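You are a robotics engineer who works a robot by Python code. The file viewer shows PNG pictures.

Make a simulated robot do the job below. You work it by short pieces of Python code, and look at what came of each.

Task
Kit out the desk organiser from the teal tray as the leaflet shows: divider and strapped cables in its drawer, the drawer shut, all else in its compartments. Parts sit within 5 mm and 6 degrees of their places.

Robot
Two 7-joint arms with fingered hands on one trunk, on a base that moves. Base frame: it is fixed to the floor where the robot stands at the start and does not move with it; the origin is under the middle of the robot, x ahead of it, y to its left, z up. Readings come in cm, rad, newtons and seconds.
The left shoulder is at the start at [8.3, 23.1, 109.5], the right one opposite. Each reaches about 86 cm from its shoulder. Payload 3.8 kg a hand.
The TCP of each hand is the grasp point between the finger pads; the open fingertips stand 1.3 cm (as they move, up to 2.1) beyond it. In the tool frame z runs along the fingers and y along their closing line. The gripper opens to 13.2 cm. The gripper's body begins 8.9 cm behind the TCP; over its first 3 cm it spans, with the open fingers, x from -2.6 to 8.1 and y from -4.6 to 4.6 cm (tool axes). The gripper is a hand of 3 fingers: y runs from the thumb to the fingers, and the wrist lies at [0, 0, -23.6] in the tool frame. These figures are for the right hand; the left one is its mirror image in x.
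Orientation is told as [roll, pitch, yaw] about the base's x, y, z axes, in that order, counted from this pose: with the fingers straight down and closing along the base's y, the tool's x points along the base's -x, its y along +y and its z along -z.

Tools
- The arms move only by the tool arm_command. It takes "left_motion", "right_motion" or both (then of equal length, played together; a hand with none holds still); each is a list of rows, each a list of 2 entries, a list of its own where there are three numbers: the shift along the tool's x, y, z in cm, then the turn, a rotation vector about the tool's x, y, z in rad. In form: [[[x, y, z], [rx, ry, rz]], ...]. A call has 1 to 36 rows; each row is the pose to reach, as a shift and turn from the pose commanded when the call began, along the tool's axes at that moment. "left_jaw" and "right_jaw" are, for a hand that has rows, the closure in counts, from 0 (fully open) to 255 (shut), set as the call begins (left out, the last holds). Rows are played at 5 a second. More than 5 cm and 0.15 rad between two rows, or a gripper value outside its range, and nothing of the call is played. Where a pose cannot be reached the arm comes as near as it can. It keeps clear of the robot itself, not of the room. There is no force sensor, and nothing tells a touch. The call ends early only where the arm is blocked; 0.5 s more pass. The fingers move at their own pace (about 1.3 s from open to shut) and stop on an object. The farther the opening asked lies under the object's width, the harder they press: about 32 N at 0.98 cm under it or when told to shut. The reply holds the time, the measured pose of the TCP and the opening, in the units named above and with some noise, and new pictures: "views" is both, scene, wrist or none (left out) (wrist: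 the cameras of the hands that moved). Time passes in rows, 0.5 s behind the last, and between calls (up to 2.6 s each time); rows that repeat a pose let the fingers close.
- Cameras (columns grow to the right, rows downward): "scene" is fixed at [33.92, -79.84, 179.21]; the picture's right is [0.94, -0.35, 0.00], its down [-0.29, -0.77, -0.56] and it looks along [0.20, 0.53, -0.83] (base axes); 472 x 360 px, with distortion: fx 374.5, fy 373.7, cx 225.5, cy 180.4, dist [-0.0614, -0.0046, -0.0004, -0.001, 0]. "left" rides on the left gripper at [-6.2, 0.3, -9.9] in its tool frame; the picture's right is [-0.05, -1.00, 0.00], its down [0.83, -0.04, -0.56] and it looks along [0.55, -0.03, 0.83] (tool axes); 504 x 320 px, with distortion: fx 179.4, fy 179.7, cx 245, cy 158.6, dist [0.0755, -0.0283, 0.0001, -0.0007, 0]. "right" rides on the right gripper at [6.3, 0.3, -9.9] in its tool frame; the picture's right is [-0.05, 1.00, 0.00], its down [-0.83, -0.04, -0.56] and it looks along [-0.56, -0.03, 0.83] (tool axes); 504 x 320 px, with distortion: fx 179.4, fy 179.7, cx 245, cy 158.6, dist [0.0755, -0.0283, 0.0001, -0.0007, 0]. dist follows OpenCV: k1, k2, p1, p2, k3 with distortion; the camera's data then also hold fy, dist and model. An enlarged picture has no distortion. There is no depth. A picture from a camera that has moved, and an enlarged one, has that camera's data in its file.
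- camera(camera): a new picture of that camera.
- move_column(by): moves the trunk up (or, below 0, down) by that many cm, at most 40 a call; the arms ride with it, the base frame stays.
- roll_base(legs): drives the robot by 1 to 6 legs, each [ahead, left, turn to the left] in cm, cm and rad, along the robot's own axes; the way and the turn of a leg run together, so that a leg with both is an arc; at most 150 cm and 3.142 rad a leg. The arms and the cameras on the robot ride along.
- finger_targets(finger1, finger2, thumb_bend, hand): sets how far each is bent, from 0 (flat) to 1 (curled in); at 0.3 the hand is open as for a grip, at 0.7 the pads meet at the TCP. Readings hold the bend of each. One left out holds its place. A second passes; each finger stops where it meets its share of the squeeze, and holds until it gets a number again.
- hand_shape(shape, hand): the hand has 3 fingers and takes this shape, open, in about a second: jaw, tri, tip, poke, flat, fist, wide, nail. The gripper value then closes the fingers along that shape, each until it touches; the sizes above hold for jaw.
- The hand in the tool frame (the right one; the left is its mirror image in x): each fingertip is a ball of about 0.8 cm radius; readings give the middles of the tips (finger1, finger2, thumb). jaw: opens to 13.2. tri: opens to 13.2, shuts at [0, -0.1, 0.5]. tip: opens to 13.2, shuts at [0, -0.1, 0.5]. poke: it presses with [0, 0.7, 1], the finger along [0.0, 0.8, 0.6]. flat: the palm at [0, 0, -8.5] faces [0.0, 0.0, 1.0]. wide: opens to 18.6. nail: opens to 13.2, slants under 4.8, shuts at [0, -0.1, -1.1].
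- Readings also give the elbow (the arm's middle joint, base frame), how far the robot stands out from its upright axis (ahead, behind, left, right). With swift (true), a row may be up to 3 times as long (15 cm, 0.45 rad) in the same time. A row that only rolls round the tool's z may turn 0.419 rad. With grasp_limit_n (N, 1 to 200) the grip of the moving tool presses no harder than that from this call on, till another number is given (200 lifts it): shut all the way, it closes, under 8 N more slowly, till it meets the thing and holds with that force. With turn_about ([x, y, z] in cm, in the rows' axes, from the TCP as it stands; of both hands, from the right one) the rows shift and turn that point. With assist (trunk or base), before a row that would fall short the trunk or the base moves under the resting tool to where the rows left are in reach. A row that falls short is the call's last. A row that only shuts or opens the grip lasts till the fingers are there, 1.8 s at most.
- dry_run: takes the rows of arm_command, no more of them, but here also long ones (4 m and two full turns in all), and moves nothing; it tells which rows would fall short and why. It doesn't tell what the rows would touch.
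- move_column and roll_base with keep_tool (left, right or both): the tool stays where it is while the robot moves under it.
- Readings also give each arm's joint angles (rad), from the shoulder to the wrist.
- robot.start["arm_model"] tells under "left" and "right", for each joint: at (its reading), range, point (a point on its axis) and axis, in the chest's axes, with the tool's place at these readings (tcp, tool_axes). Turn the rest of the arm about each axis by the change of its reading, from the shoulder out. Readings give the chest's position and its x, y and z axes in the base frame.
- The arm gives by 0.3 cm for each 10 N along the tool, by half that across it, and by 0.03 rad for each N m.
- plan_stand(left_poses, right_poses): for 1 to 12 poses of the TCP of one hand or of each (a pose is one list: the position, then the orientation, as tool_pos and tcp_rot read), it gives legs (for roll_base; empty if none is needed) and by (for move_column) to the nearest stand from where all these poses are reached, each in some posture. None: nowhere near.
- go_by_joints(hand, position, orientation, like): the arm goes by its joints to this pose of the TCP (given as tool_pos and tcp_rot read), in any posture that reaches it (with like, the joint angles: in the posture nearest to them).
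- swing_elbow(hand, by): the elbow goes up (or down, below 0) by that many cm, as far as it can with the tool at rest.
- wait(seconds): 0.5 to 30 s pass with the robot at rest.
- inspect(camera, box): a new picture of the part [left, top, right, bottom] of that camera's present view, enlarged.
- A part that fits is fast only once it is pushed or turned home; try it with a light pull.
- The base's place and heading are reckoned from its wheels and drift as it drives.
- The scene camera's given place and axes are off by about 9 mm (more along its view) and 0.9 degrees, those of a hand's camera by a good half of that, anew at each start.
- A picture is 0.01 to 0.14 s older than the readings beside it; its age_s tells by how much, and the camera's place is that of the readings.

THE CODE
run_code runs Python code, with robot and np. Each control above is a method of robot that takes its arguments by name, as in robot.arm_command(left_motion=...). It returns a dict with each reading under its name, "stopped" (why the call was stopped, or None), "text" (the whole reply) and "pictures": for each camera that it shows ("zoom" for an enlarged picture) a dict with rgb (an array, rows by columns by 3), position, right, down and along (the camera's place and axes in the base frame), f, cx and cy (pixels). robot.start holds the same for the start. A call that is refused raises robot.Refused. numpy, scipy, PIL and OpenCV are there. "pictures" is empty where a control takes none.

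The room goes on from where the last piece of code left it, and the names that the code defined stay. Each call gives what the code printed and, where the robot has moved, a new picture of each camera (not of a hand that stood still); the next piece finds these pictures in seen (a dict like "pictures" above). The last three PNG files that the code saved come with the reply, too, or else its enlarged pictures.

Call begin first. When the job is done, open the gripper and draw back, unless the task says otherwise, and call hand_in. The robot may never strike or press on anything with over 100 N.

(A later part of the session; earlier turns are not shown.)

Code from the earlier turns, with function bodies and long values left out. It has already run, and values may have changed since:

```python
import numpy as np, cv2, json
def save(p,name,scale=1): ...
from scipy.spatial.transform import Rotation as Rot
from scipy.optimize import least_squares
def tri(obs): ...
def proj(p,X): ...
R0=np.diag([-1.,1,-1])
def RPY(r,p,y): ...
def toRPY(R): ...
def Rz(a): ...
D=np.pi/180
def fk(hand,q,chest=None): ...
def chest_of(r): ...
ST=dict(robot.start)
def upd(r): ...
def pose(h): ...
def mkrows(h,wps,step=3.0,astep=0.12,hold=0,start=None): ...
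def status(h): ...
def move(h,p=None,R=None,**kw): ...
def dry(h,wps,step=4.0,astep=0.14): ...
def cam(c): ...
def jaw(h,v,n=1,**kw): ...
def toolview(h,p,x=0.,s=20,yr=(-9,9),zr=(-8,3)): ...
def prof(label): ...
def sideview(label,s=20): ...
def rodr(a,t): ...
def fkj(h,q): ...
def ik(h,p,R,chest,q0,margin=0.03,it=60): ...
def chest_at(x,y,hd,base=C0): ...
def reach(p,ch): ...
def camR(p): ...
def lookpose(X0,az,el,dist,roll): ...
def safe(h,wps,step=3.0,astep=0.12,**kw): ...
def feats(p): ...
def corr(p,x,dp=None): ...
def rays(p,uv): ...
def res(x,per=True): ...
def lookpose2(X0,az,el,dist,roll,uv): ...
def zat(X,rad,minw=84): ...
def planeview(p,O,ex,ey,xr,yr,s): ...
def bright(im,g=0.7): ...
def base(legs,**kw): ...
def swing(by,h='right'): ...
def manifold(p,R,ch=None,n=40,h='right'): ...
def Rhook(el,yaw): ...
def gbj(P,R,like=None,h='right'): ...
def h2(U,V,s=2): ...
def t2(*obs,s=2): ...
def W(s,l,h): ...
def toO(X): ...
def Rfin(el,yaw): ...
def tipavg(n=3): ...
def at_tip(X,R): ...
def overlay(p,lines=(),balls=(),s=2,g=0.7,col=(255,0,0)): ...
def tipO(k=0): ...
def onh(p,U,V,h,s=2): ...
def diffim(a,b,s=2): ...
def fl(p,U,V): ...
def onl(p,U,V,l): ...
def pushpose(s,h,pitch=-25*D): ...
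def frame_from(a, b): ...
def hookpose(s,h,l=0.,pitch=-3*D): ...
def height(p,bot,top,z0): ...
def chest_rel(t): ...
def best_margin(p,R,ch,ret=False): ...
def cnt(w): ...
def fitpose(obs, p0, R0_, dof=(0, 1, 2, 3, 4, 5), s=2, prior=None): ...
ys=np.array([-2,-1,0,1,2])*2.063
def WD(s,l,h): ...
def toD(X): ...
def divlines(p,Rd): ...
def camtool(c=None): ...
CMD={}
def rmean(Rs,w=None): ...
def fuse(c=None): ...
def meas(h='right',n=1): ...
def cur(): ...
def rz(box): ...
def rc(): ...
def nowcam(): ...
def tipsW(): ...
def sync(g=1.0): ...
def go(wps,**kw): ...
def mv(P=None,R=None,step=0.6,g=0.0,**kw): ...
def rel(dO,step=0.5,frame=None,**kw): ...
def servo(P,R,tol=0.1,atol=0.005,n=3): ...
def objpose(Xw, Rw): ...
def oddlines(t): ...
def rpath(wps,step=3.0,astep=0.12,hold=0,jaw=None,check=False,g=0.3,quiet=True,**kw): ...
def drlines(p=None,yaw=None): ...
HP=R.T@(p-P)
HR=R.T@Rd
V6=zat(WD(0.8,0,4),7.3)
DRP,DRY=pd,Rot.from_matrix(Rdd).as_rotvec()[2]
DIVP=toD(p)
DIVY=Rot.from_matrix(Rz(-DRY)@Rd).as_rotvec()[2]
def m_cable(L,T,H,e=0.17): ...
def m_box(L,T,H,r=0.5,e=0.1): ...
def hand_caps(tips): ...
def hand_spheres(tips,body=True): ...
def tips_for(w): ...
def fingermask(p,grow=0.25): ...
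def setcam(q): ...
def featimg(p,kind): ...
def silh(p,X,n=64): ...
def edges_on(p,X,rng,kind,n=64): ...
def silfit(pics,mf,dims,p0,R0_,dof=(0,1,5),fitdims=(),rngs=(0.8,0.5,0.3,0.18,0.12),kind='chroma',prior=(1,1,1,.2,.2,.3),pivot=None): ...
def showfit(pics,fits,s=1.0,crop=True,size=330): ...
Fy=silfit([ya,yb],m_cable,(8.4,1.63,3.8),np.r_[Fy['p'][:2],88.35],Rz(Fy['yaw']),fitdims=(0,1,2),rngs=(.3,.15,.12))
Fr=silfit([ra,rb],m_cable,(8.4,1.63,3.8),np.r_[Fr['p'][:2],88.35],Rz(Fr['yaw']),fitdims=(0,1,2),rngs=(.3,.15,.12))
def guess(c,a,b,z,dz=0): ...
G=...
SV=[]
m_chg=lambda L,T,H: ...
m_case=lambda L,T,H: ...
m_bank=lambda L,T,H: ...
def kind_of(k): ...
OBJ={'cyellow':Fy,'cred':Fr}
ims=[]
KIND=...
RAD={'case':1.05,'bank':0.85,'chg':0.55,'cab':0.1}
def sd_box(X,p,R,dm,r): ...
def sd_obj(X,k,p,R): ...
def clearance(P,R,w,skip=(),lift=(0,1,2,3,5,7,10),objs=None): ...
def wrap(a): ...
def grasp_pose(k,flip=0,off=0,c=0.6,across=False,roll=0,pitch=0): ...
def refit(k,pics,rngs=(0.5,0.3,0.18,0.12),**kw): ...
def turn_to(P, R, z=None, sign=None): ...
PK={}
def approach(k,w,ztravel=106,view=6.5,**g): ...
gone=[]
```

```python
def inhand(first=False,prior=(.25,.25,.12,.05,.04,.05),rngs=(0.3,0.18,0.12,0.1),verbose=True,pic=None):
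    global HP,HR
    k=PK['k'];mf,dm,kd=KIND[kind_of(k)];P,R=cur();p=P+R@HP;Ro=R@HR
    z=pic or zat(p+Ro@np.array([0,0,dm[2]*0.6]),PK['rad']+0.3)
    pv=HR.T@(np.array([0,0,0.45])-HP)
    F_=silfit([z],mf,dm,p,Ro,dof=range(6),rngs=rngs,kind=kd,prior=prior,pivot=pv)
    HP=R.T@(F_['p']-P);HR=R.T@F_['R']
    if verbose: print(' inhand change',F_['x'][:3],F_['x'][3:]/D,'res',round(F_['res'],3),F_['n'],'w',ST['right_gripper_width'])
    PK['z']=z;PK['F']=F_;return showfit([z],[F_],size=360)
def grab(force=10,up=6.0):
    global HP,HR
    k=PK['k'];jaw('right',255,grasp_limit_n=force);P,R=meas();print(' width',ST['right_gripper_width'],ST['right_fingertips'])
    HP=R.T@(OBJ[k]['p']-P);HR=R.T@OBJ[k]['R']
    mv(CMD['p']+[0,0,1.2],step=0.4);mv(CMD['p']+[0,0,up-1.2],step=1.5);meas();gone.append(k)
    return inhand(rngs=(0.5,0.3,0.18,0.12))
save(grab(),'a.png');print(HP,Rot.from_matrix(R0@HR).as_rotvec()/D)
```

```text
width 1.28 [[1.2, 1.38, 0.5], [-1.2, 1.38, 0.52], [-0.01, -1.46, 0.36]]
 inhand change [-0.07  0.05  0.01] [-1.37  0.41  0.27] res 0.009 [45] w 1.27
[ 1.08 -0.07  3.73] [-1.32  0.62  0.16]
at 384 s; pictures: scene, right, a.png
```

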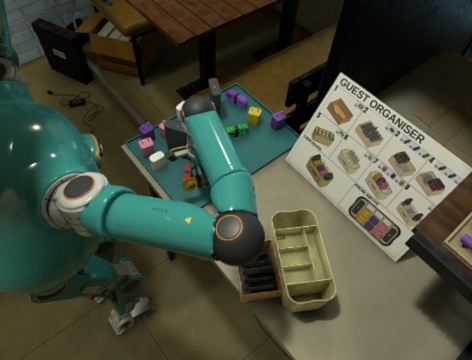

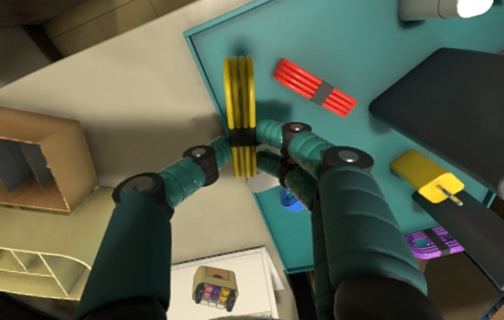

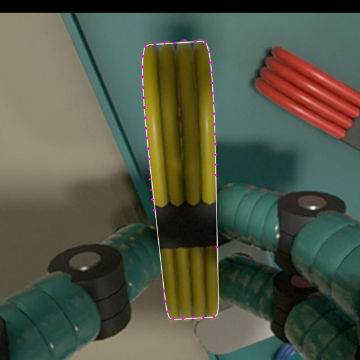

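```python
def ridgefit(pics,lines,p0,yaw0,feat,dof=(0,1,5),rngs=(0.45,0.25,0.15),wid=0.15,occl=(),prior=(1,1,.1,.05,.05,.1),thr=6):
    dof=list(dof);Xm=[];Tm=[]
    for a,b in lines:
        a,b=np.array(a,float),np.array(b,float);n=max(2,int(np.linalg.norm(b-a)/0.3))
        for f in (np.arange(n)+.5)/n: Xm.append(a+(b-a)*f);Tm.append((b-a)/np.linalg.norm(b-a))
    Xm=np.array(Xm);Tm=np.array(Tm);x=np.zeros(len(dof));R00=Rz(yaw0)
    def T(x):
        v=np.zeros(6);v[dof]=x;return p0+R00@v[:3],R00@Rot.from_rotvec(v[3:]).as_matrix()
    FS=[];MS=[]
    for p in pics:
        FS.append(cv2.GaussianBlur(feat(p['rgb'].astype(np.float32)),(0,0),0.6));m=fingermask(p).astype(np.uint8)
        for Xo in occl: cv2.fillConvexPoly(m,silh(p,Xo)[5].astype(np.int32),1)
        MS.append(cv2.dilate(m,np.ones((5,5),np.uint8)))
    for rng in rngs:
        pp,R=T(x);X=pp+Xm@R.T;E=[]
        for p,Fi,m in zip(pics,FS,MS):
            uv=proj(p,X);tg=proj(p,X+0.1*Tm@R.T)-uv;tg/=np.linalg.norm(tg,axis=1)[:,None];nr=np.c_[-tg[:,1],tg[:,0]];ppc=p['f']/((X-p['position'])@p['along']);e=[]
            for j in range(len(X)):
                if ppc[j]<=0: continue
                w=max(1.5,wid*ppc[j]*0.9);Rr=max(2.5,rng*ppc[j]);ts=np.arange(-Rr,Rr+.01,0.5)
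                U=uv[j]+(ts[None,:,None]+np.array([-w,0,w])[:,None,None])*nr[j]
                if U.min()<2 or U[...,0].max()>m.shape[1]-3 or U[...,1].max()>m.shape[0]-3: continue
                if m[U[...,1].astype(int),U[...,0].astype(int)].any(): continue
                v=sum(cv2.remap(Fi,*(np.moveaxis(U+o*tg[j],2,0).astype(np.float32)),cv2.INTER_LINEAR) for o in (-1.5,0,1.5))/3
                sc=np.minimum(v[1]-v[0],v[1]-v[2])*0.7+0.15*(2*v[1]-v[0]-v[2]);sc=sc*np.exp(-0.5*(ts/(1.2*Rr))**2);q=int(np.argmax(sc))
                if sc[q]<thr or q in (0,len(ts)-1): continue
                e.append((j,*(uv[j]+ts[q]*nr[j]),*nr[j],1/ppc[j]))
            E.append(np.array(e).reshape(-1,6))
        def f(x):
            pp,R=T(x);X=pp+Xm@R.T
            return np.concatenate([((proj(p,X[e[:,0].astype(int)])-e[:,1:3])*e[:,3:5]).sum(1)*e[:,5]/0.03 for p,e in zip(pics,E) if len(e)]+[x/np.array(prior)[dof]])
        r=least_squares(f,x,loss='cauchy',f_scale=max(1,rng*5));x=r.x
    pp,R=T(x);return dict(p=pp,R=R,yaw=float(np.arctan2(R[1,0],R[0,0])),x=x,E=E,res=float(np.median(np.abs(r.fun))*0.03),n=[len(e) for e in E],X=pp+Xm@R.T)
DRL=[((-4.77,-6.4,5.2),(-4.77,-2.9,5.2)),((-4.77,2.9,5.2),(-4.77,6.4,5.2))]+[((a,l,5.0),(b,l,5.0)) for l in (-6.485,6.485) for a,b in ((-4.5,-2.8),(-1.5,4.4))]
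f_or=lambda im:2*im[...,0]-im[...,2]
f_gr=lambda im:im.mean(2)
def finlines(): return [(DIVP+Rz(DIVY)@np.array([-3.4,y,0 if y==0 else -1.57]),DIVP+Rz(DIVY)@np.array([3.4,y,0 if y==0 else -1.57])) for y in ys]
def heldX():
    P,R=cur();mf,dm,kd=KIND[kind_of(PK['k'])];return P+R@HP+mf(*dm)@(R@HR).T
def fitdrawer(pic,held=True,gain=1.0,dof=(0,1,5)):
    global DRP,DRY
    F_=ridgefit([pic],DRL,DRP,DRY,f_or,dof=dof,occl=[heldX()] if held else [])
    print(' drawer d',F_['x'][:-1],round(F_['x'][-1]/D,2),'res',round(F_['res'],3),F_['n']);DRP=DRP+gain*(F_['p']-DRP);DRY=DRY+gain*wrap(F_['yaw']-DRY);return F_
def showdr(pic,F_=None,held=True,s=1.6):
    im=cv2.resize(bright(pic['rgb']),None,fx=s,fy=s,interpolation=cv2.INTER_CUBIC)
    for L,c in ((DRL,(0,255,0)),(finlines(),(0,255,255))):
        for a,b in L:
            for u,v in (proj(pic,np.linspace(WD(*a),WD(*b),int(np.linalg.norm(np.array(a)-b)/0.4)+2))+.5)*s-.5: cv2.circle(im,(int(u*8),int(v*8)),8,c,-1,cv2.LINE_AA,3)
    if held: cv2.polylines(im,[(((silh(pic,heldX())[5]+.5)*s-.5)*8).astype(np.int32)],True,(255,255,255),1,cv2.LINE_AA,3)
    return im
F_=ridgefit([V6],DRL,DRP,DRY,f_or);print('V6 check',F_['x'],F_['res'],F_['n'])
F2=ridgefit([V6],finlines(),F_['p'],F_['yaw'],f_gr,dof=(1,5),thr=4);print('fins',F2['x'],F2['res'],F2['n'])
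DIVP[1]+=F2['x'][0];DIVY+=F2['x'][1];print(DIVP,DIVY/D)
SLOT={'cyellow':5.25,'cblue':DIVP[1]+3.095,'corange':DIVP[1]+1.03,'cgreen':DIVP[1]-1.03,'cpurple':DIVP[1]-3.095,'cred':(-6.41+DIVP[1]-4.21)/2}
def cabpose(k,h,dl=0,ds=0):
    Rw=Rz(DRY+DIVY)
    if (RPY(0,0,DRY)@HR)[:,0]@Rw[:,0]<0: Rw=Rw@Rz(np.pi)
    return objpose(WD(ds-0.05,SLOT[k]+dl,h),Rw)
P,R=cabpose('cyellow',11.5,ds=-0.6);turn_to(P,R,z=104);go([cabpose('cyellow',6.5,ds=-0.3)],step=1.5);meas()
inhand();z=zat(WD(-0.5,0,4),7.5);F_=fitdrawer(z);save(showdr(z),'a.png')
```

```text
V6 check [-0.04 -0.01  0.  ] 0.004123243084605317 [51]
fins [0.01 0.  ] 0.0059297651362847665 [102]
[ 0.06 -0.09  4.25] 0.3779844504158189
 inhand change [ 0.12 -0.02 -0.07] [-0.59  1.55 -0.15] res 0.012 [43] w 1.27
 drawer d [0.   0.03] 0.19 res 0.005 [42]
at 388 s; pictures: scene, right, a.png
```

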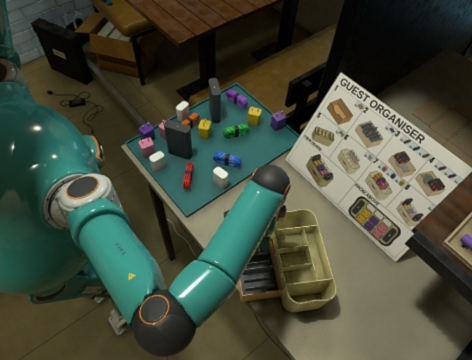

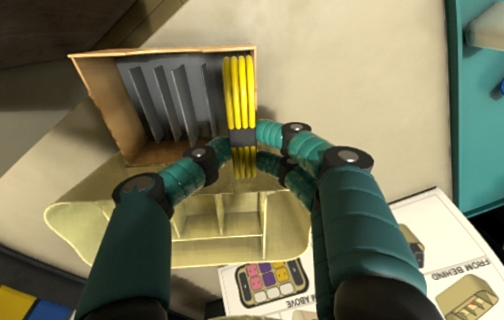

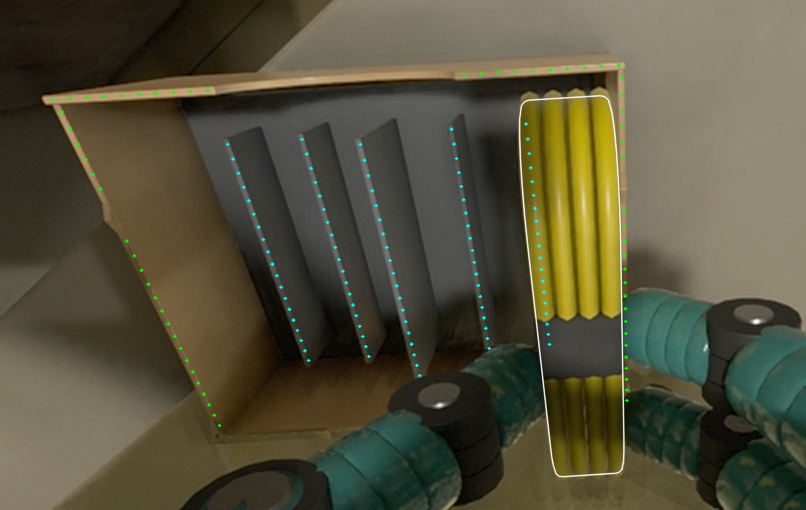

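```python
HP=np.array([1.03,-0.07,3.73]);HR=R0@Rot.from_rotvec(np.array([-1.32,0.3,0.16])*D).as_matrix()
TIGHT=(.03,.25,.03,.05,.005,.05)
def heldD():
    P,R=cur();p=P+R@HP;Ro=R@HR;r=Rz(-DRY-DIVY)@Ro
    if r[0,0]<0: r=r@Rz(np.pi)
    return toD(p),Rot.from_matrix(r).as_rotvec()/D
def stage(k,h,dl=0,look=True,gain=0.8,step=0.3):
    mv(*cabpose(k,h,dl),step=step);meas()
    if look:
        im=inhand(prior=TIGHT,rngs=(0.25,0.15,0.1),verbose=False);x=PK['F']['x'];z=zat(WD(-0.5,0,4),7.5);F_=fitdrawer(z);PK['zd']=z
        p,r=heldD();print(f' h={h}: held s,l-slot,h',p-[0,SLOT[k],0],'rot',r,'| inhand dy,roll,yaw',round(x[1],2),round(x[3]/D,1),round(x[5]/D,1),'w',ST['right_gripper_width'])
        sync(gain);return p-[0,SLOT[k]+dl,h]
for h in (5.6,4.2,3.3,2.7): stage('cyellow',h)
save(showdr(PK['zd']),'a.png')
```

```text
drawer d [-0.08  0.1 ] 0.05 res 0.011 [39]
 h=5.6: held s,l-slot,h [-0.07 -0.09  5.55] rot [-1.07  0.09 -0.15] | inhand dy,roll,yaw -0.01 -1.0 -0.1 w 1.27
 drawer d [ 0.04 -0.08] 0.01 res 0.009 [40]
 h=4.2: held s,l-slot,h [-0.01 -0.03  4.33] rot [ 0.36 -0.09 -0.12] | inhand dy,roll,yaw -0.02 0.5 0.0 w 1.27
 drawer d [-0.02 -0.12] -0.1 res 0.004 [36]
 h=3.3: held s,l-slot,h [-0.04  0.16  3.31] rot [0.62 0.05 0.49] | inhand dy,roll,yaw 0.03 0.6 0.3 w 1.27
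 drawer d [-0.01  0.04] 0.03 res 0.004 [35]
 h=2.7: held s,l-slot,h [-0.04  0.05  2.73] rot [ 1.65  0.22 -0.14] | inhand dy,roll,yaw -0.01 1.4 -0.1 w 1.27
at 395 s; pictures: scene, right, a.png
```

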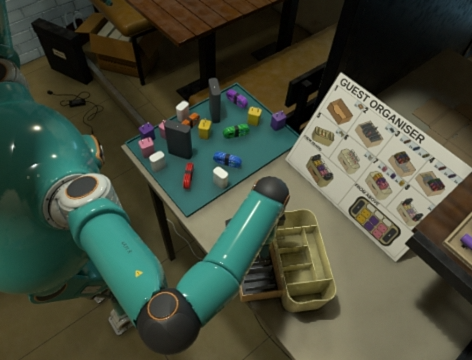

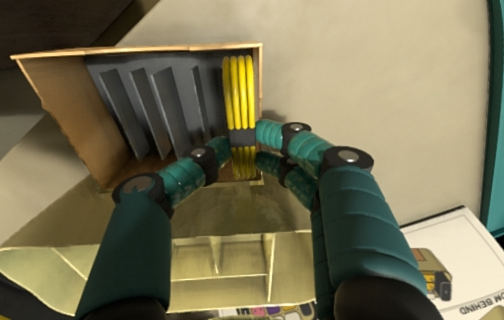

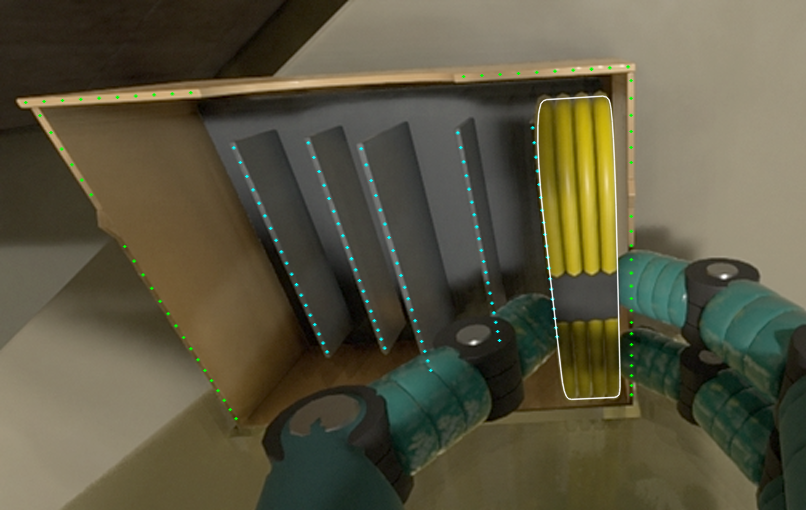

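```python
PLACED={}
def release(w=2.3,up=7):
    jaw('right',cnt(w));upd(robot.wait(seconds=0.5));mv(CMD['p']+[0,0,1.5],step=0.5);mv(CMD['p']+[0,0,up-1.5],step=2);meas()
def checkcab(k):
    z=zat(WD(-0.3,SLOT[k]*0.3,4),7.3);fitdrawer(z,held=False,gain=0.7)
    mf,dm,kd=KIND['cab'];F_=silfit([z],mf,dm,WD(0,SLOT[k],0.48),Rz(DRY),dof=range(6),rngs=(0.5,0.3,0.15,0.1),prior=(.5,.3,.03,.05,.005,.05),pivot=(0,0,0))
    print(' placed',k,toD(F_['p'])-[0,SLOT[k],0],F_['x'][3:]/D,round(F_['res'],3),F_['n']);PLACED[k]=F_
    im=showdr(z,held=False);cv2.polylines(im,[(((silh(z,F_['X'])[5]+.5)*1.6-.5)*8).astype(np.int32)],True,(255,255,255),1,cv2.LINE_AA,3);return im
release();jaw('right',cnt(7));save(checkcab('cyellow'),'a.png')
```

```text
drawer d [0.13 0.09] -1.03 res 0.006 [65]
 placed cyellow [-0.38  0.23  1.54] [ 4.86 -0.01 -1.29] 0.013 [63]
at 400 s; pictures: scene, right, a.png
```

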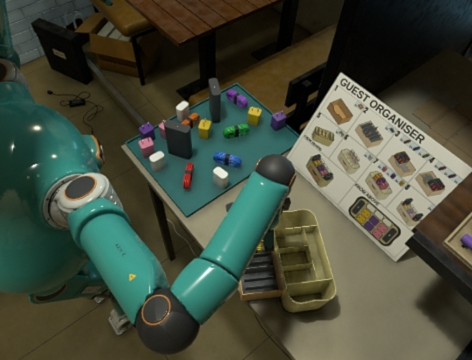

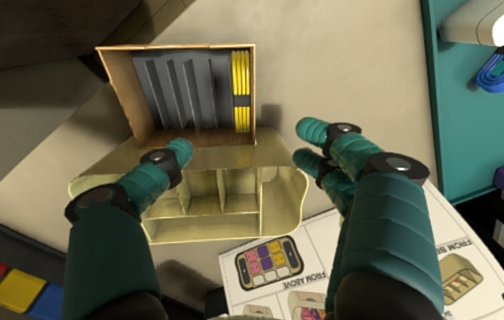

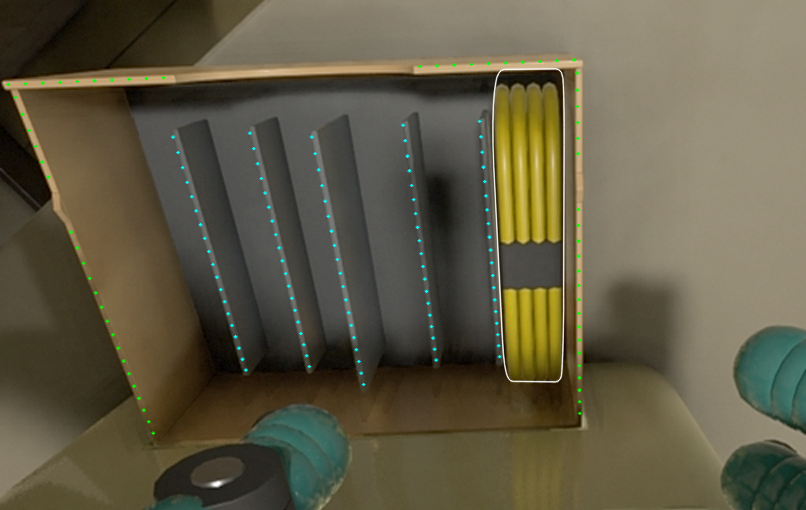

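```python
def fitfins(z,occl=()):
    global DIVY
    F2=ridgefit([z],finlines(),DRP,DRY,f_gr,dof=(1,5),thr=4,occl=occl,rngs=(0.25,0.15));print(' fins d',round(F2['x'][0],2),round(F2['x'][1]/D,2),F2['n'])
    if F2['n'][0]>25: DIVP[1]+=F2['x'][0];DIVY+=F2['x'][1]
    SLOT.update({'cblue':DIVP[1]+3.095,'corange':DIVP[1]+1.03,'cgreen':DIVP[1]-1.03,'cpurple':DIVP[1]-3.095,'cred':(-6.41+DIVP[1]-4.21)/2})
def checkcab(k,pics=None,dof=(0,1,5)):
    z=zat(WD(-0.3,SLOT[k]*0.3,4),7.3);fitdrawer(z,held=False)
    mf,dm,kd=KIND['cab'];F_=silfit([z]+(pics or []),mf,dm,WD(0,SLOT[k],0.48),Rz(DRY),dof=dof,rngs=(0.3,0.2,0.12,0.1),prior=(.5,.3,.5,.05,.005,.05))
    print(' placed',k,toD(F_['p'])-[0,SLOT[k],0],round(F_['x'][-1]/D,1),round(F_['res'],3),F_['n']);PLACED[k]=F_;PK['zc']=z
    fitfins(z,[F['X'] for F in PLACED.values()])
    im=showdr(z,held=False);cv2.polylines(im,[(((silh(z,F_['X'])[5]+.5)*1.6-.5)*8).astype(np.int32)],True,(255,255,255),1,cv2.LINE_AA,3);return im
KIND['cab']=(m_cable,(8.45,1.62,3.85),'chroma')
im1=checkcab('cyellow');z1=PK['zc']
go([(WD(-2,-4,13),RPY(0,0,DRY+25*D))]);meas();im2=checkcab('cyellow',[z1],dof=(0,1,2,5));save(im2,'a.png')
```

```text
drawer d [0.03 0.02] -0.28 res 0.004 [67]
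 placed cyellow [-0.05  0.02  0.48] -1.4 0.039 [60]
 fins d 0.01 -0.6 [96]
 drawer d [0.11 0.11] -0.03 res 0.003 [33]
 placed cyellow [-0.27 -0.19  2.43] -1.5 0.018 [14, 55]
 fins d 0.01 0.23 [70]
at 401 s; pictures: scene, right, a.png
```

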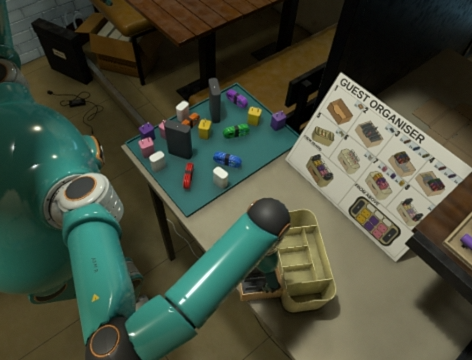

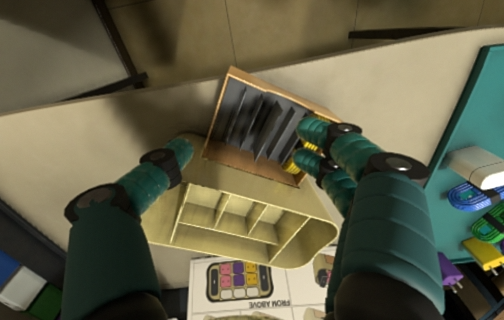

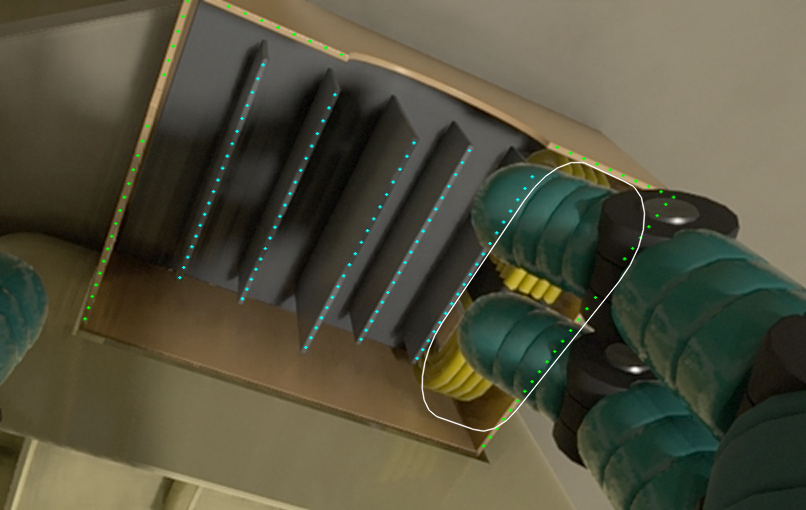

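```python
z=PK['zc'];Xn=WD(-0.05,SLOT['cyellow'],0.48)+m_cable(*KIND['cab'][1])@Rz(DRY).T;PLACED['cyellow']['X']=Xn
im=bright(z['rgb']).copy();cv2.polylines(im,[(silh(z,Xn)[5]*8).astype(np.int32)],True,(255,255,255),1,cv2.LINE_AA,3);save(im,'b.png',1.3)
go([(WD(-2,0,18),RPY(0,0,DRY))])
save(approach('cblue',2.7,flip=0,off=0.0),'a.png')
```

```text
refit cblue d [0.08 0.03 0.  ] dyaw 0.5 res 0.024 [57] 
 refit cblue d [-0.03  0.06  0.  ] dyaw -0.4 res 0.026 [56, 56] 
 clearance (1.11, 'caseB')
servo err [ 0.04 -0.11  0.02] 0.48 n 1
 at grasp err [0.02 0.05 0.04]
 tips in object [[-1.28, 2.22, 3.19], [1.14, 2.24, 3.19], [-0.03, -2.21, 3.38]]
at 413 s; pictures: scene, right, b.png, a.png
```

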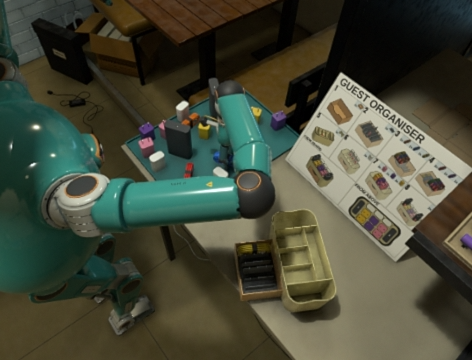

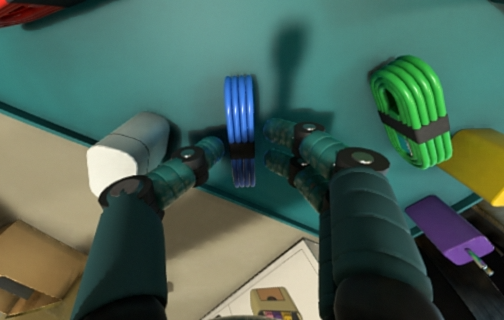

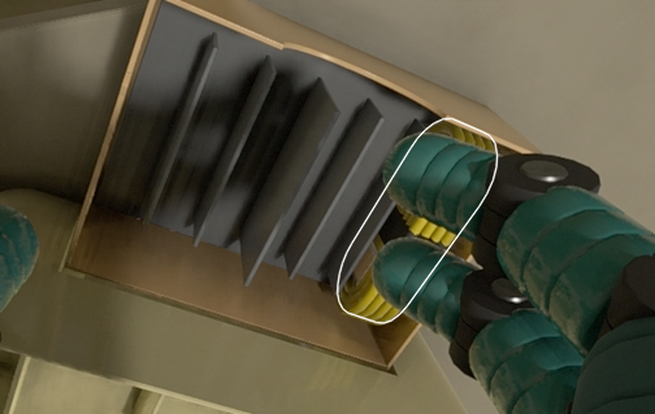

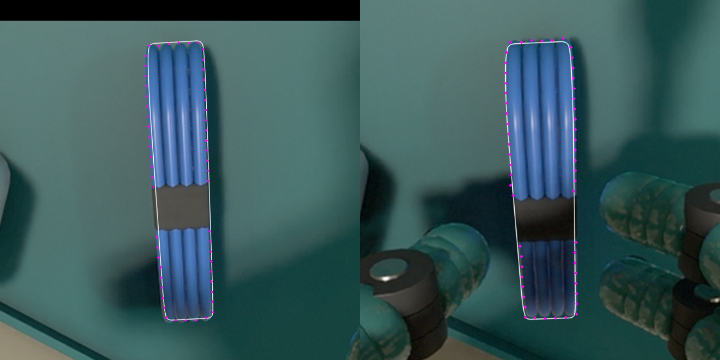

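```python
def grab(force=10,up=6.0):
    global HP,HR
    k=PK['k'];jaw('right',255,grasp_limit_n=force);P,R=meas();print(' width',ST['right_gripper_width'],ST['right_fingertips'])
    HP=R.T@(OBJ[k]['p']-P);HR=R.T@OBJ[k]['R']
    mv(CMD['p']+[0,0,1.2],step=0.4);mv(CMD['p']+[0,0,up-1.2],step=1.5);meas();gone.append(k)
    return inhand(rngs=(0.5,0.3,0.18,0.12),prior=(.08,.25,.05,.05,.012,.05))
def drawer_clear(P,R,ws=(1.3,1.8,2.3)):
    B=[('wall',(0,l,0),(9.6,0.15,5.0)) for l in (-6.485,6.485)]+[('nub',(-2.2,l,0),(0.5,0.15,5.27)) for l in (-6.485,6.485)]+[('front',(-4.77,0,0),(0.16,13.1,5.2)),('body',(9.6,0,0),(10.1,23,10.1))]
    B+=[('fin',(DIVP[0],DIVP[1]+y,0),(7.14,0.17,4.25 if y==0 else 2.68)) for y in ys]+[(k,(0,SLOT[k],0),(7.5,1.62,4.35)) for k in PLACED if k in SLOT]
    best=(99,None)
    for w in ws:
        Sx=hand_spheres(tips_for(w));X=P+Sx[:,:3]@R.T
        for n,c,dm in B:
            d=(sd_box(X,WD(*c),Rz(DRY),dm,0.01)-Sx[:,3]).min()
            if d<best[0]:best=(round(float(d),2),n)
    return best
def carry(k):
    im=grab();print([(h,drawer_clear(*cabpose(k,h))) for h in (2.8,2.6,2.4,2.2,2.0,1.8)])
    P,R=cabpose(k,11.5,ds=-0.6);turn_to(P,R,z=max(104,CMD['p'][2]));go([cabpose(k,6.8,ds=-0.3)],step=1.5);meas();return im
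im=carry('cblue')
for h in (5.6,4.3,3.5,3.0): stage('cblue',h)
save(showdr(PK['zd']),'a.png')
```

```text
width 1.3 [[1.14, 1.49, 0.53], [-1.23, 1.37, 0.64], [0.01, -1.5, 0.44]]
 inhand change [0.09 0.04 0.13] [-0.66  5.79 -1.26] res 0.01 [45] w 1.31
[(2.8, (0.69, 'cyellow')), (2.6, (0.49, 'cyellow')), (2.4, (0.29, 'cyellow')), (2.2, (0.1, 'cyellow')), (2.0, (-0.1, 'cyellow')), (1.8, (-0.3, 'cyellow'))]
 drawer d [-0.08 -0.03] 0.13 res 0.01 [48]
 h=5.6: held s,l-slot,h [0.05 0.03 5.76] rot [-0.72 -0.05 -0.59] | inhand dy,roll,yaw -0.01 -0.7 -0.4 w 1.34
 drawer d [0.01 0.12] -0.04 res 0.007 [42]
 h=4.3: held s,l-slot,h [-0.13 -0.04  4.21] rot [ 0.54 -0.11 -0.03] | inhand dy,roll,yaw -0.0 0.2 0.1 w 1.34
 drawer d [ 0.   -0.02] 0.0 res 0.003 [42]
 h=3.5: held s,l-slot,h [ 0.11 -0.13  3.33] rot [-0.08  0.12 -0.04] | inhand dy,roll,yaw 0.0 -0.1 -0.0 w 1.34
 drawer d [-0.03 -0.04] 0.09 res 0.013 [38]
 h=3.0: held s,l-slot,h [-0.1  0.1  3.1] rot [0.93 0.31 0.04] | inhand dy,roll,yaw 0.0 0.9 0.1 w 1.34
at 428 s; pictures: scene, right, a.png
```

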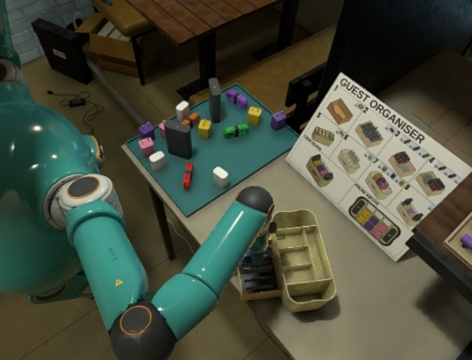

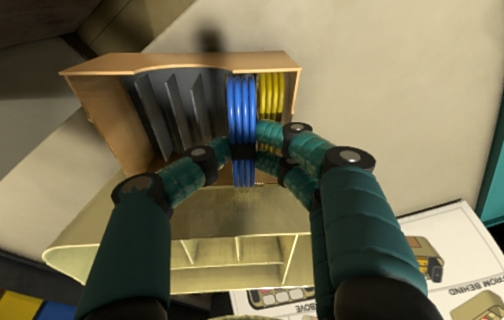

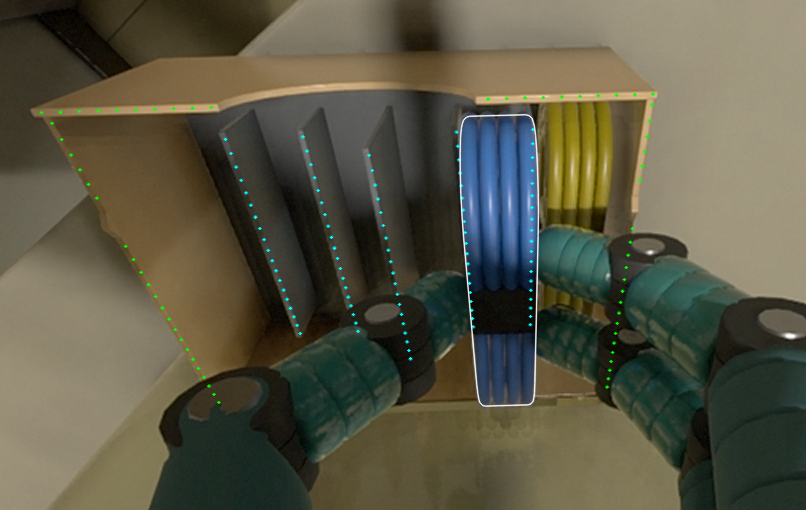

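```python
KIND['cab']=(m_cable,(8.42,1.62,3.95),'chroma')
def inhand(prior=(.1,.25,.1,.05,.02,.05),rngs=(0.3,0.18,0.12,0.1),verbose=True,dof=(1,3,5)):
    global HP,HR
    k=PK['k'];mf,dm,kd=KIND[kind_of(k)];P,R=cur();p=P+R@HP;Ro=R@HR
    z=zat(p+Ro@np.array([0,0,dm[2]*0.6]),PK['rad']+0.3);pv=HR.T@(np.array([0,0,0.45])-HP)
    F_=silfit([z],mf,dm,p,Ro,dof=dof,rngs=rngs,kind=kd,prior=prior,pivot=pv);v=np.zeros(6);v[list(dof)]=F_['x'];F_['x']=v
    HP=R.T@(F_['p']-P);HR=R.T@F_['R']
    if verbose: print(' inhand change',v[:3],v[3:]/D,'res',round(F_['res'],3),F_['n'],'w',ST['right_gripper_width'])
    PK['z']=z;PK['F']=F_;return showfit([z],[F_],size=360)
def grab(force=10,up=6.0,dof=(1,3,5)):
    global HP,HR
    k=PK['k'];jaw('right',255,grasp_limit_n=force);P,R=meas();print(' width',ST['right_gripper_width'],ST['right_fingertips'])
    P=(P+CMD['p'])/2;HP=R.T@(OBJ[k]['p']-P);HR=R.T@OBJ[k]['R']
    mv(CMD['p']+[0,0,1.2],step=0.4);mv(CMD['p']+[0,0,up-1.2],step=1.5);meas();gone.append(k)
    return inhand(rngs=(0.5,0.3,0.18,0.12),dof=dof)
HP=PK['R'].T@(OBJ['cblue']['p']-PK['P']);HR=PK['R'].T@OBJ['cblue']['R']
im=inhand(rngs=(0.5,0.3,0.18,0.12));print(heldD())
for h in (3.1,2.9): e=stage('cblue',h,gain=0.5)
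stage('cblue',2.3,gain=0.0,step=0.15)
save(showdr(PK['zd']),'a.png');save(im,'b.png')
```

```text
inhand change [ 0. -0.  0.] [ 0.38  0.   -1.42] res 0.016 [45] w 1.34
(array([0.08, 3.18, 3.05]), array([ 1.84, -5.94,  0.21]))
 drawer d [ 0.04 -0.09] -0.04 res 0.008 [42]
 h=3.1: held s,l-slot,h [-0.02 -0.12  3.14] rot [-2.43  0.   -0.11] | inhand dy,roll,yaw -0.01 -2.1 -0.3 w 1.35
 drawer d [-0.09 -0.04] -0.16 res 0.006 [40]
 h=2.9: held s,l-slot,h [-0.05 -0.09  3.06] rot [ 0.64 -0.24  0.03] | inhand dy,roll,yaw -0.01 0.6 0.1 w 1.35
 drawer d [0.02 0.09] 0.1 res 0.003 [38]
 h=2.3: held s,l-slot,h [-0.01  0.05  2.3 ] rot [ 0.99 -0.23 -0.03] | inhand dy,roll,yaw -0.0 0.8 -0.1 w 1.35
at 432 s; pictures: scene, right, a.png, b.png
```

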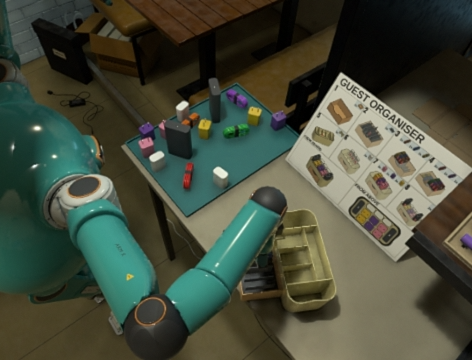

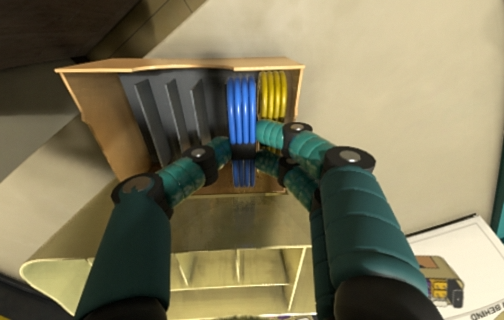

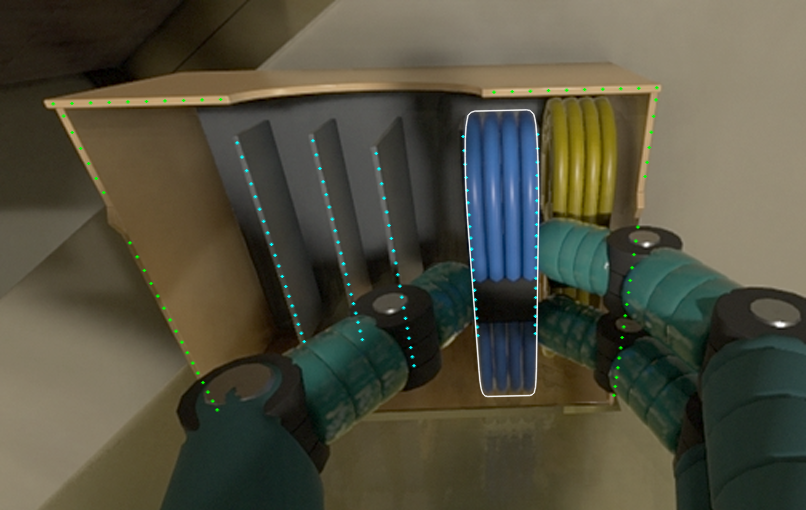

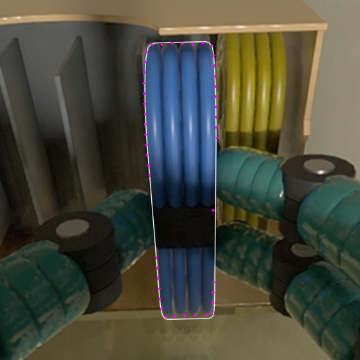

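```python
KIND['cab']=(m_cable,(8.36,1.6,3.9),'chroma')
release(2.2);jaw('right',cnt(7));save(checkcab('cblue'),'a.png')
for flip,offs in ((1,(1.4,1.7,2.0,2.3)),):
    for roll in (0,-0.1,-0.2,0.1,0.2): print(roll,[clearance(*grasp_pose('corange',flip,off,roll=roll),2.5,skip=gone+['corange']) for off in offs])
for pitch in (-0.3,0.3): print('pitch',pitch,[clearance(*grasp_pose('corange',1,off,pitch=pitch),2.5,skip=gone+['corange']) for off in (0.6,1.0,1.4,1.7)])
```

```text
drawer d [ 0.02 -0.06] -0.11 res 0.017 [66]
 placed cblue [-0.02 -0.03  0.48] 0.2 0.023 [58]
 fins d 0.02 -0.08 [64]
0 [(-0.12, 'caseC'), (0.16, 'yellow1'), (0.28, 'yellow1'), (0.41, 'yellow1')]
-0.1 [(-0.22, 'yellow1'), (-0.11, 'yellow1'), (0.01, 'yellow1'), (0.13, 'yellow1')]
-0.2 [(-0.58, 'yellow1'), (-0.47, 'yellow1'), (-0.35, 'yellow1'), (-0.23, 'yellow1')]
0.1 [(-0.18, 'caseC'), (0.12, 'caseC'), (0.41, 'caseC'), (0.62, 'yellow1')]
0.2 [(-0.2, 'caseC'), (0.1, 'caseC'), (0.4, 'caseC'), (0.7, 'caseC')]
pitch -0.3 [(-1.62, 'bank2'), (-1.31, 'bank2'), (-1.01, 'bank2'), (-0.78, 'bank2')]
pitch 0.3 [(-0.19, 'caseC'), (0.17, 'yellow1'), (0.32, 'yellow1'), (0.44, 'yellow1')]
at 437 s; pictures: scene, right, a.png
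```

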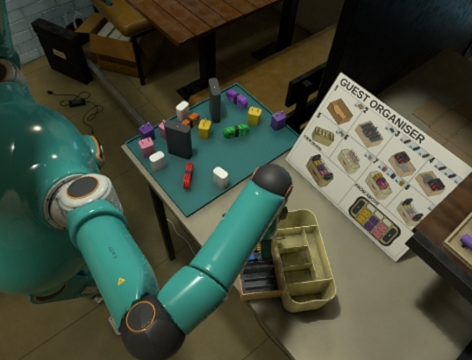

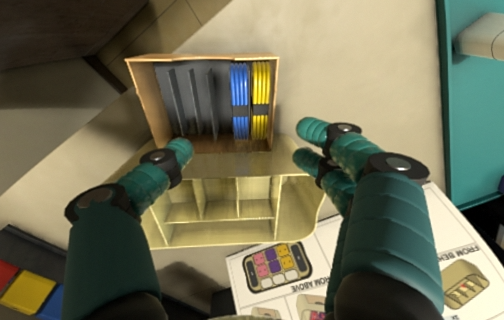

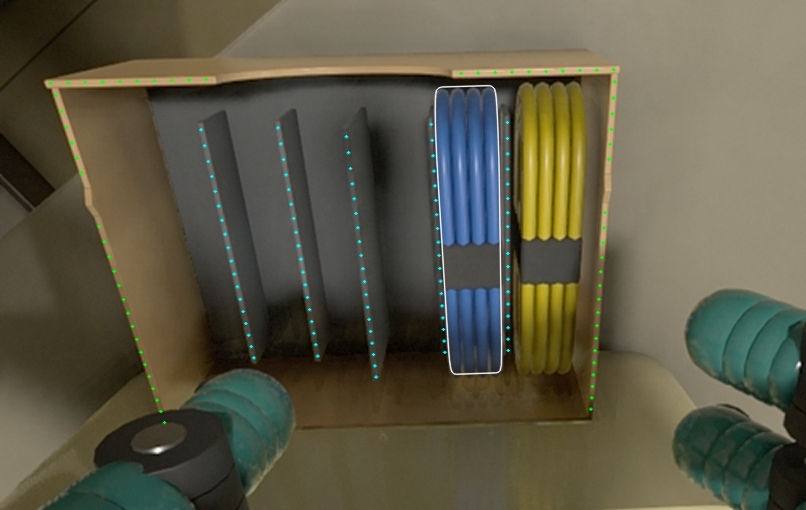

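```python
jaw('right',0)
turn_to(np.array([52,6,107.]),RPY(0,0,-60*D),z=108);meas()
c1=zat(OBJ['caseC']['p']+[0,0,3],4);y1=zat(OBJ['yellow1']['p']+[0,0,3],4.3);o1=zat(OBJ['corange']['p']+[0,0,2],5.5)
turn_to(np.array([55,3,107.]),RPY(0,-0.1,-148*D),z=107);meas()
c2=zat(OBJ['caseC']['p']+[0,0,3],4);y2=zat(OBJ['yellow1']['p']+[0,0,3],4.3);o2=zat(OBJ['corange']['p']+[0,0,2],5.5);status('right')
Fc=refit('caseC',[c1,c2],fitdims=(0,1,2));Fy=refit('yellow1',[y1,y2],fitdims=(0,1,2));Fo=refit('corange',[o1,o2],fitdims=(0,1,2))
save(np.vstack([showfit([c1,c2],[Fc],size=330),showfit([y1,y2],[Fy],size=330)]),'a.png')
```

```text
right p [ 54.95   3.05 107.03] rpy [   0.     -5.56 -147.99] w 13.17 q [ 2.37  0.63 -1.54  1.18  2.11 -1.7   2.42] elb [ 49.09 -24.68 127.36] t 447.0
 refit caseC d [ 0.05 -0.    0.  ] dyaw -0.4 res 0.013 [64, 64] [4.24 2.53 5.8 ]
 refit yellow1 d [-0.01  0.09  0.  ] dyaw 0.5 res 0.014 [64, 64] [3.77 3.2  5.06]
 refit corange d [ 0.04 -0.05  0.  ] dyaw -0.5 res 0.006 [64, 64] [8.4  1.64 3.79]
at 447 s; pictures: scene, right, a.png
```

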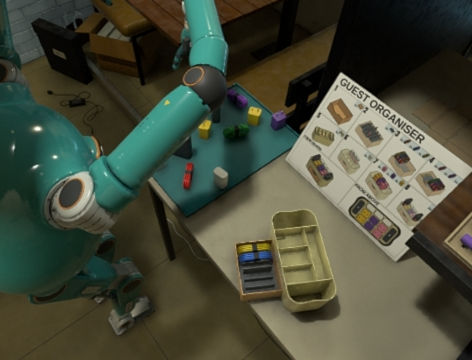

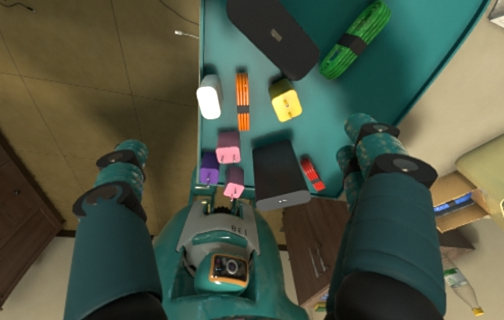

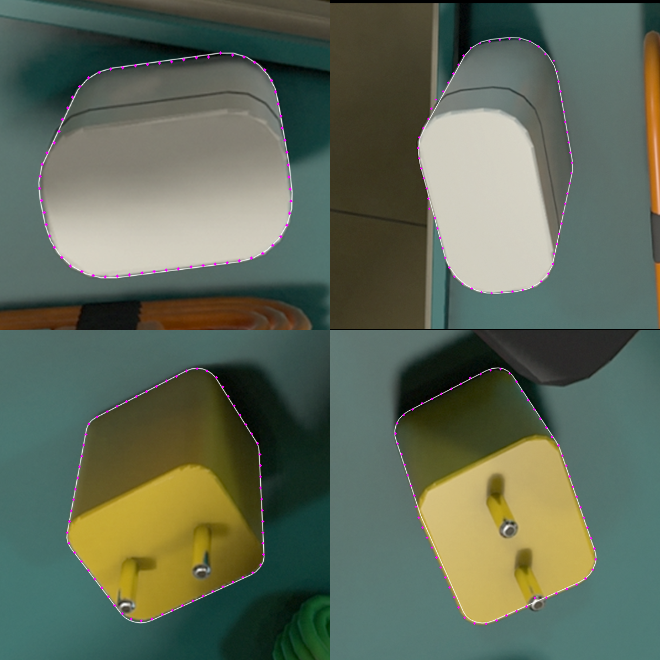

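```python
KIND['cab']=(m_cable,(8.4,1.62,3.85),'chroma');KIND['case']=(m_case,(4.22,2.53,5.78),'lum');KIND['chg']=(m_chg,(3.77,3.2,5.05),'chroma')
OBJ['caseC']=Fc;OBJ['yellow1']=Fy;OBJ['corange']=Fo
print([[clearance(*grasp_pose('corange',1,off,roll=roll),2.5,skip=gone+['corange']) for off in (1.7,1.9)] for roll in (0,0.05,0.1)])
save(approach('corange',2.5,ztravel=107,flip=1,off=1.9,roll=0.05,c=0.62),'a.png')
```

```text
[[(0.1, 'yellow1'), (0.19, 'yellow1')], [(0.14, 'caseC'), (0.27, 'yellow1')], [(0.12, 'caseC'), (0.31, 'caseC')]]
 refit corange d [-0.01  0.03  0.  ] dyaw 0.0 res 0.013 [64] 
 refit corange d [-0.01 -0.02  0.  ] dyaw -0.0 res 0.012 [64, 64] 
 clearance (0.29, 'yellow1')
servo err [ 0.03 -0.08  0.08] 0.13 n 1
 at grasp err [-0.16  0.08 -0.17]
servo err [-0.02 -0.   -0.11] 0.14 n 1
 tips in object [[-0.72, -2.1, 3.33], [-3.05, -1.96, 3.27], [-1.89, 2.22, 3.27]]
at 458 s; pictures: scene, right, a.png
```

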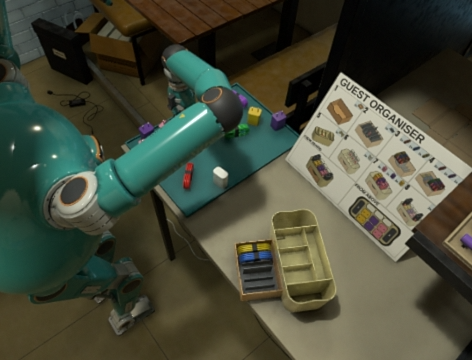

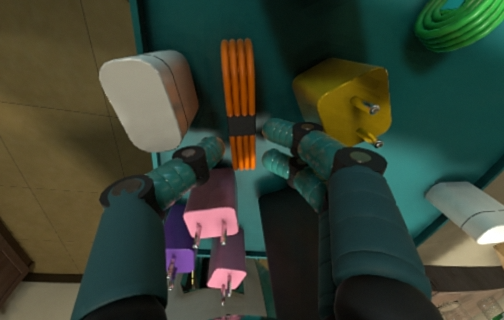

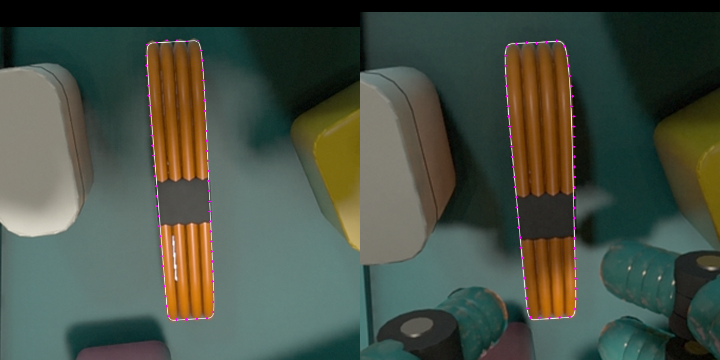

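```python
def carry(k,z=107):
    im=grab();print([(h,drawer_clear(*cabpose(k,h))) for h in (2.8,2.6,2.4,2.2,2.0)])
    mv(np.r_[CMD['p'][:2],z],step=2,g=0.3)
    P,R=cabpose(k,11.5,ds=-0.6);turn_to(P,R,z=z);go([cabpose(k,6.8,ds=-0.3)],step=1.5);meas();return im
im=carry('corange');save(im,'b.png')
for h in (5.6,4.8): stage('corange',h,gain=0.5)
save(showdr(PK['zd']),'a.png')
```

```text
width 1.3 [[1.18, 1.38, 0.5], [-1.19, 1.6, 0.53], [-0.03, -1.52, 0.46]]
 inhand change [0.   0.01 0.  ] [-0.57  0.    1.01] res 0.014 [48] w 1.3
[(2.8, (0.27, 'body')), (2.6, (0.27, 'body')), (2.4, (0.27, 'body')), (2.2, (0.22, 'body')), (2.0, (0.16, 'body'))]
 drawer d [ 0.07 -0.03] 0.15 res 0.003 [61]
 h=5.6: held s,l-slot,h [-0.17 -0.02  5.57] rot [-0.32 -0.2  -0.26] | inhand dy,roll,yaw -0.04 0.1 0.2 w 1.3
 drawer d [ 0.   -0.03] -0.03 res 0.014 [61]
 h=4.8: held s,l-slot,h [ 0.01 -0.03  4.87] rot [-0.11  0.    0.12] | inhand dy,roll,yaw -0.01 0.2 -0.0 w 1.3
at 473 s; pictures: scene, right, b.png, a.png
```

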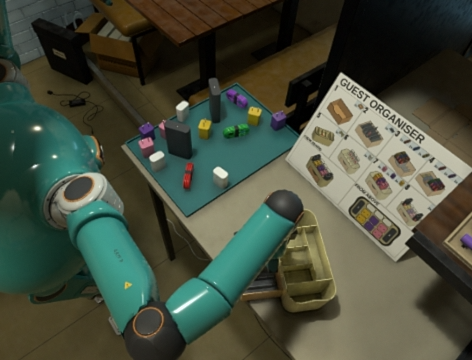

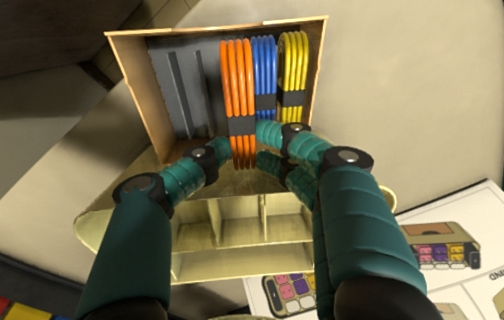

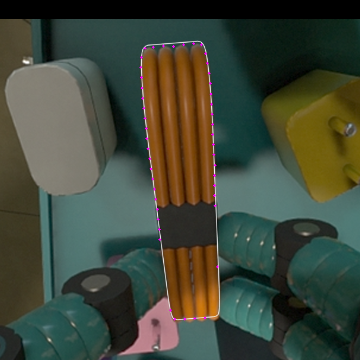

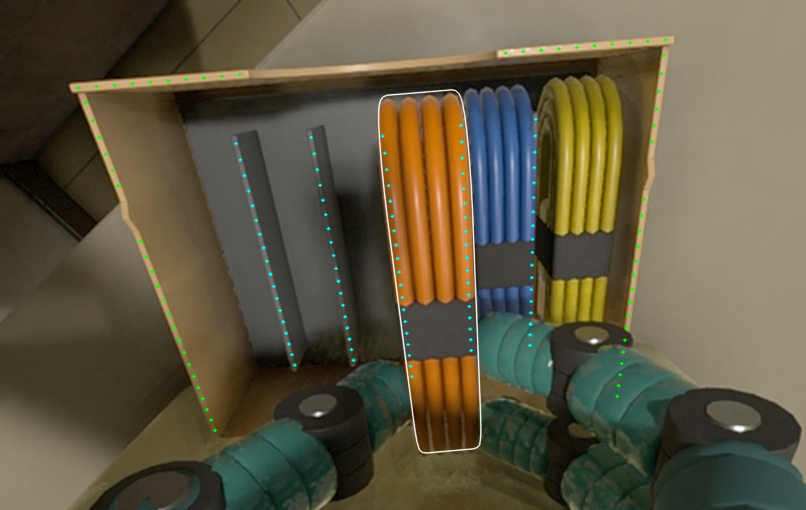

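```python
stage('corange',4.6,dl=0.15,gain=0.4);stage('corange',3.6,dl=0.15,gain=0.4,step=0.2);stage('corange',3.0,dl=-0.03,gain=0.4,step=0.2);stage('corange',2.25,dl=-0.03,gain=0,step=0.15)
save(showdr(PK['zd']),'a.png')
```

```text
drawer d [-0.04  0.13] 0.05 res 0.004 [60]
 h=4.6: held s,l-slot,h [-0.08  0.1   4.6 ] rot [0.44 0.03 0.17] | inhand dy,roll,yaw 0.01 -0.5 0.1 w 1.3
 drawer d [ 0.01 -0.07] -0.03 res 0.004 [57]
 h=3.6: held s,l-slot,h [-0.07  0.18  3.66] rot [0.37 0.03 0.33] | inhand dy,roll,yaw -0.02 0.0 0.2 w 1.3
 drawer d [-0.03 -0.01] 0.06 res 0.002 [54]
 h=3.0: held s,l-slot,h [-0.07 -0.11  2.92] rot [-0.23  0.14 -0.23] | inhand dy,roll,yaw 0.02 0.2 -0.1 w 1.3
 drawer d [ 0.03 -0.01] -0.1 res 0.015 [56]
 h=2.25: held s,l-slot,h [-0.07  0.02  2.27] rot [-0.09  0.08  0.37] | inhand dy,roll,yaw -0.02 0.2 0.1 w 1.3
at 480 s; pictures: scene, right, a.png
```

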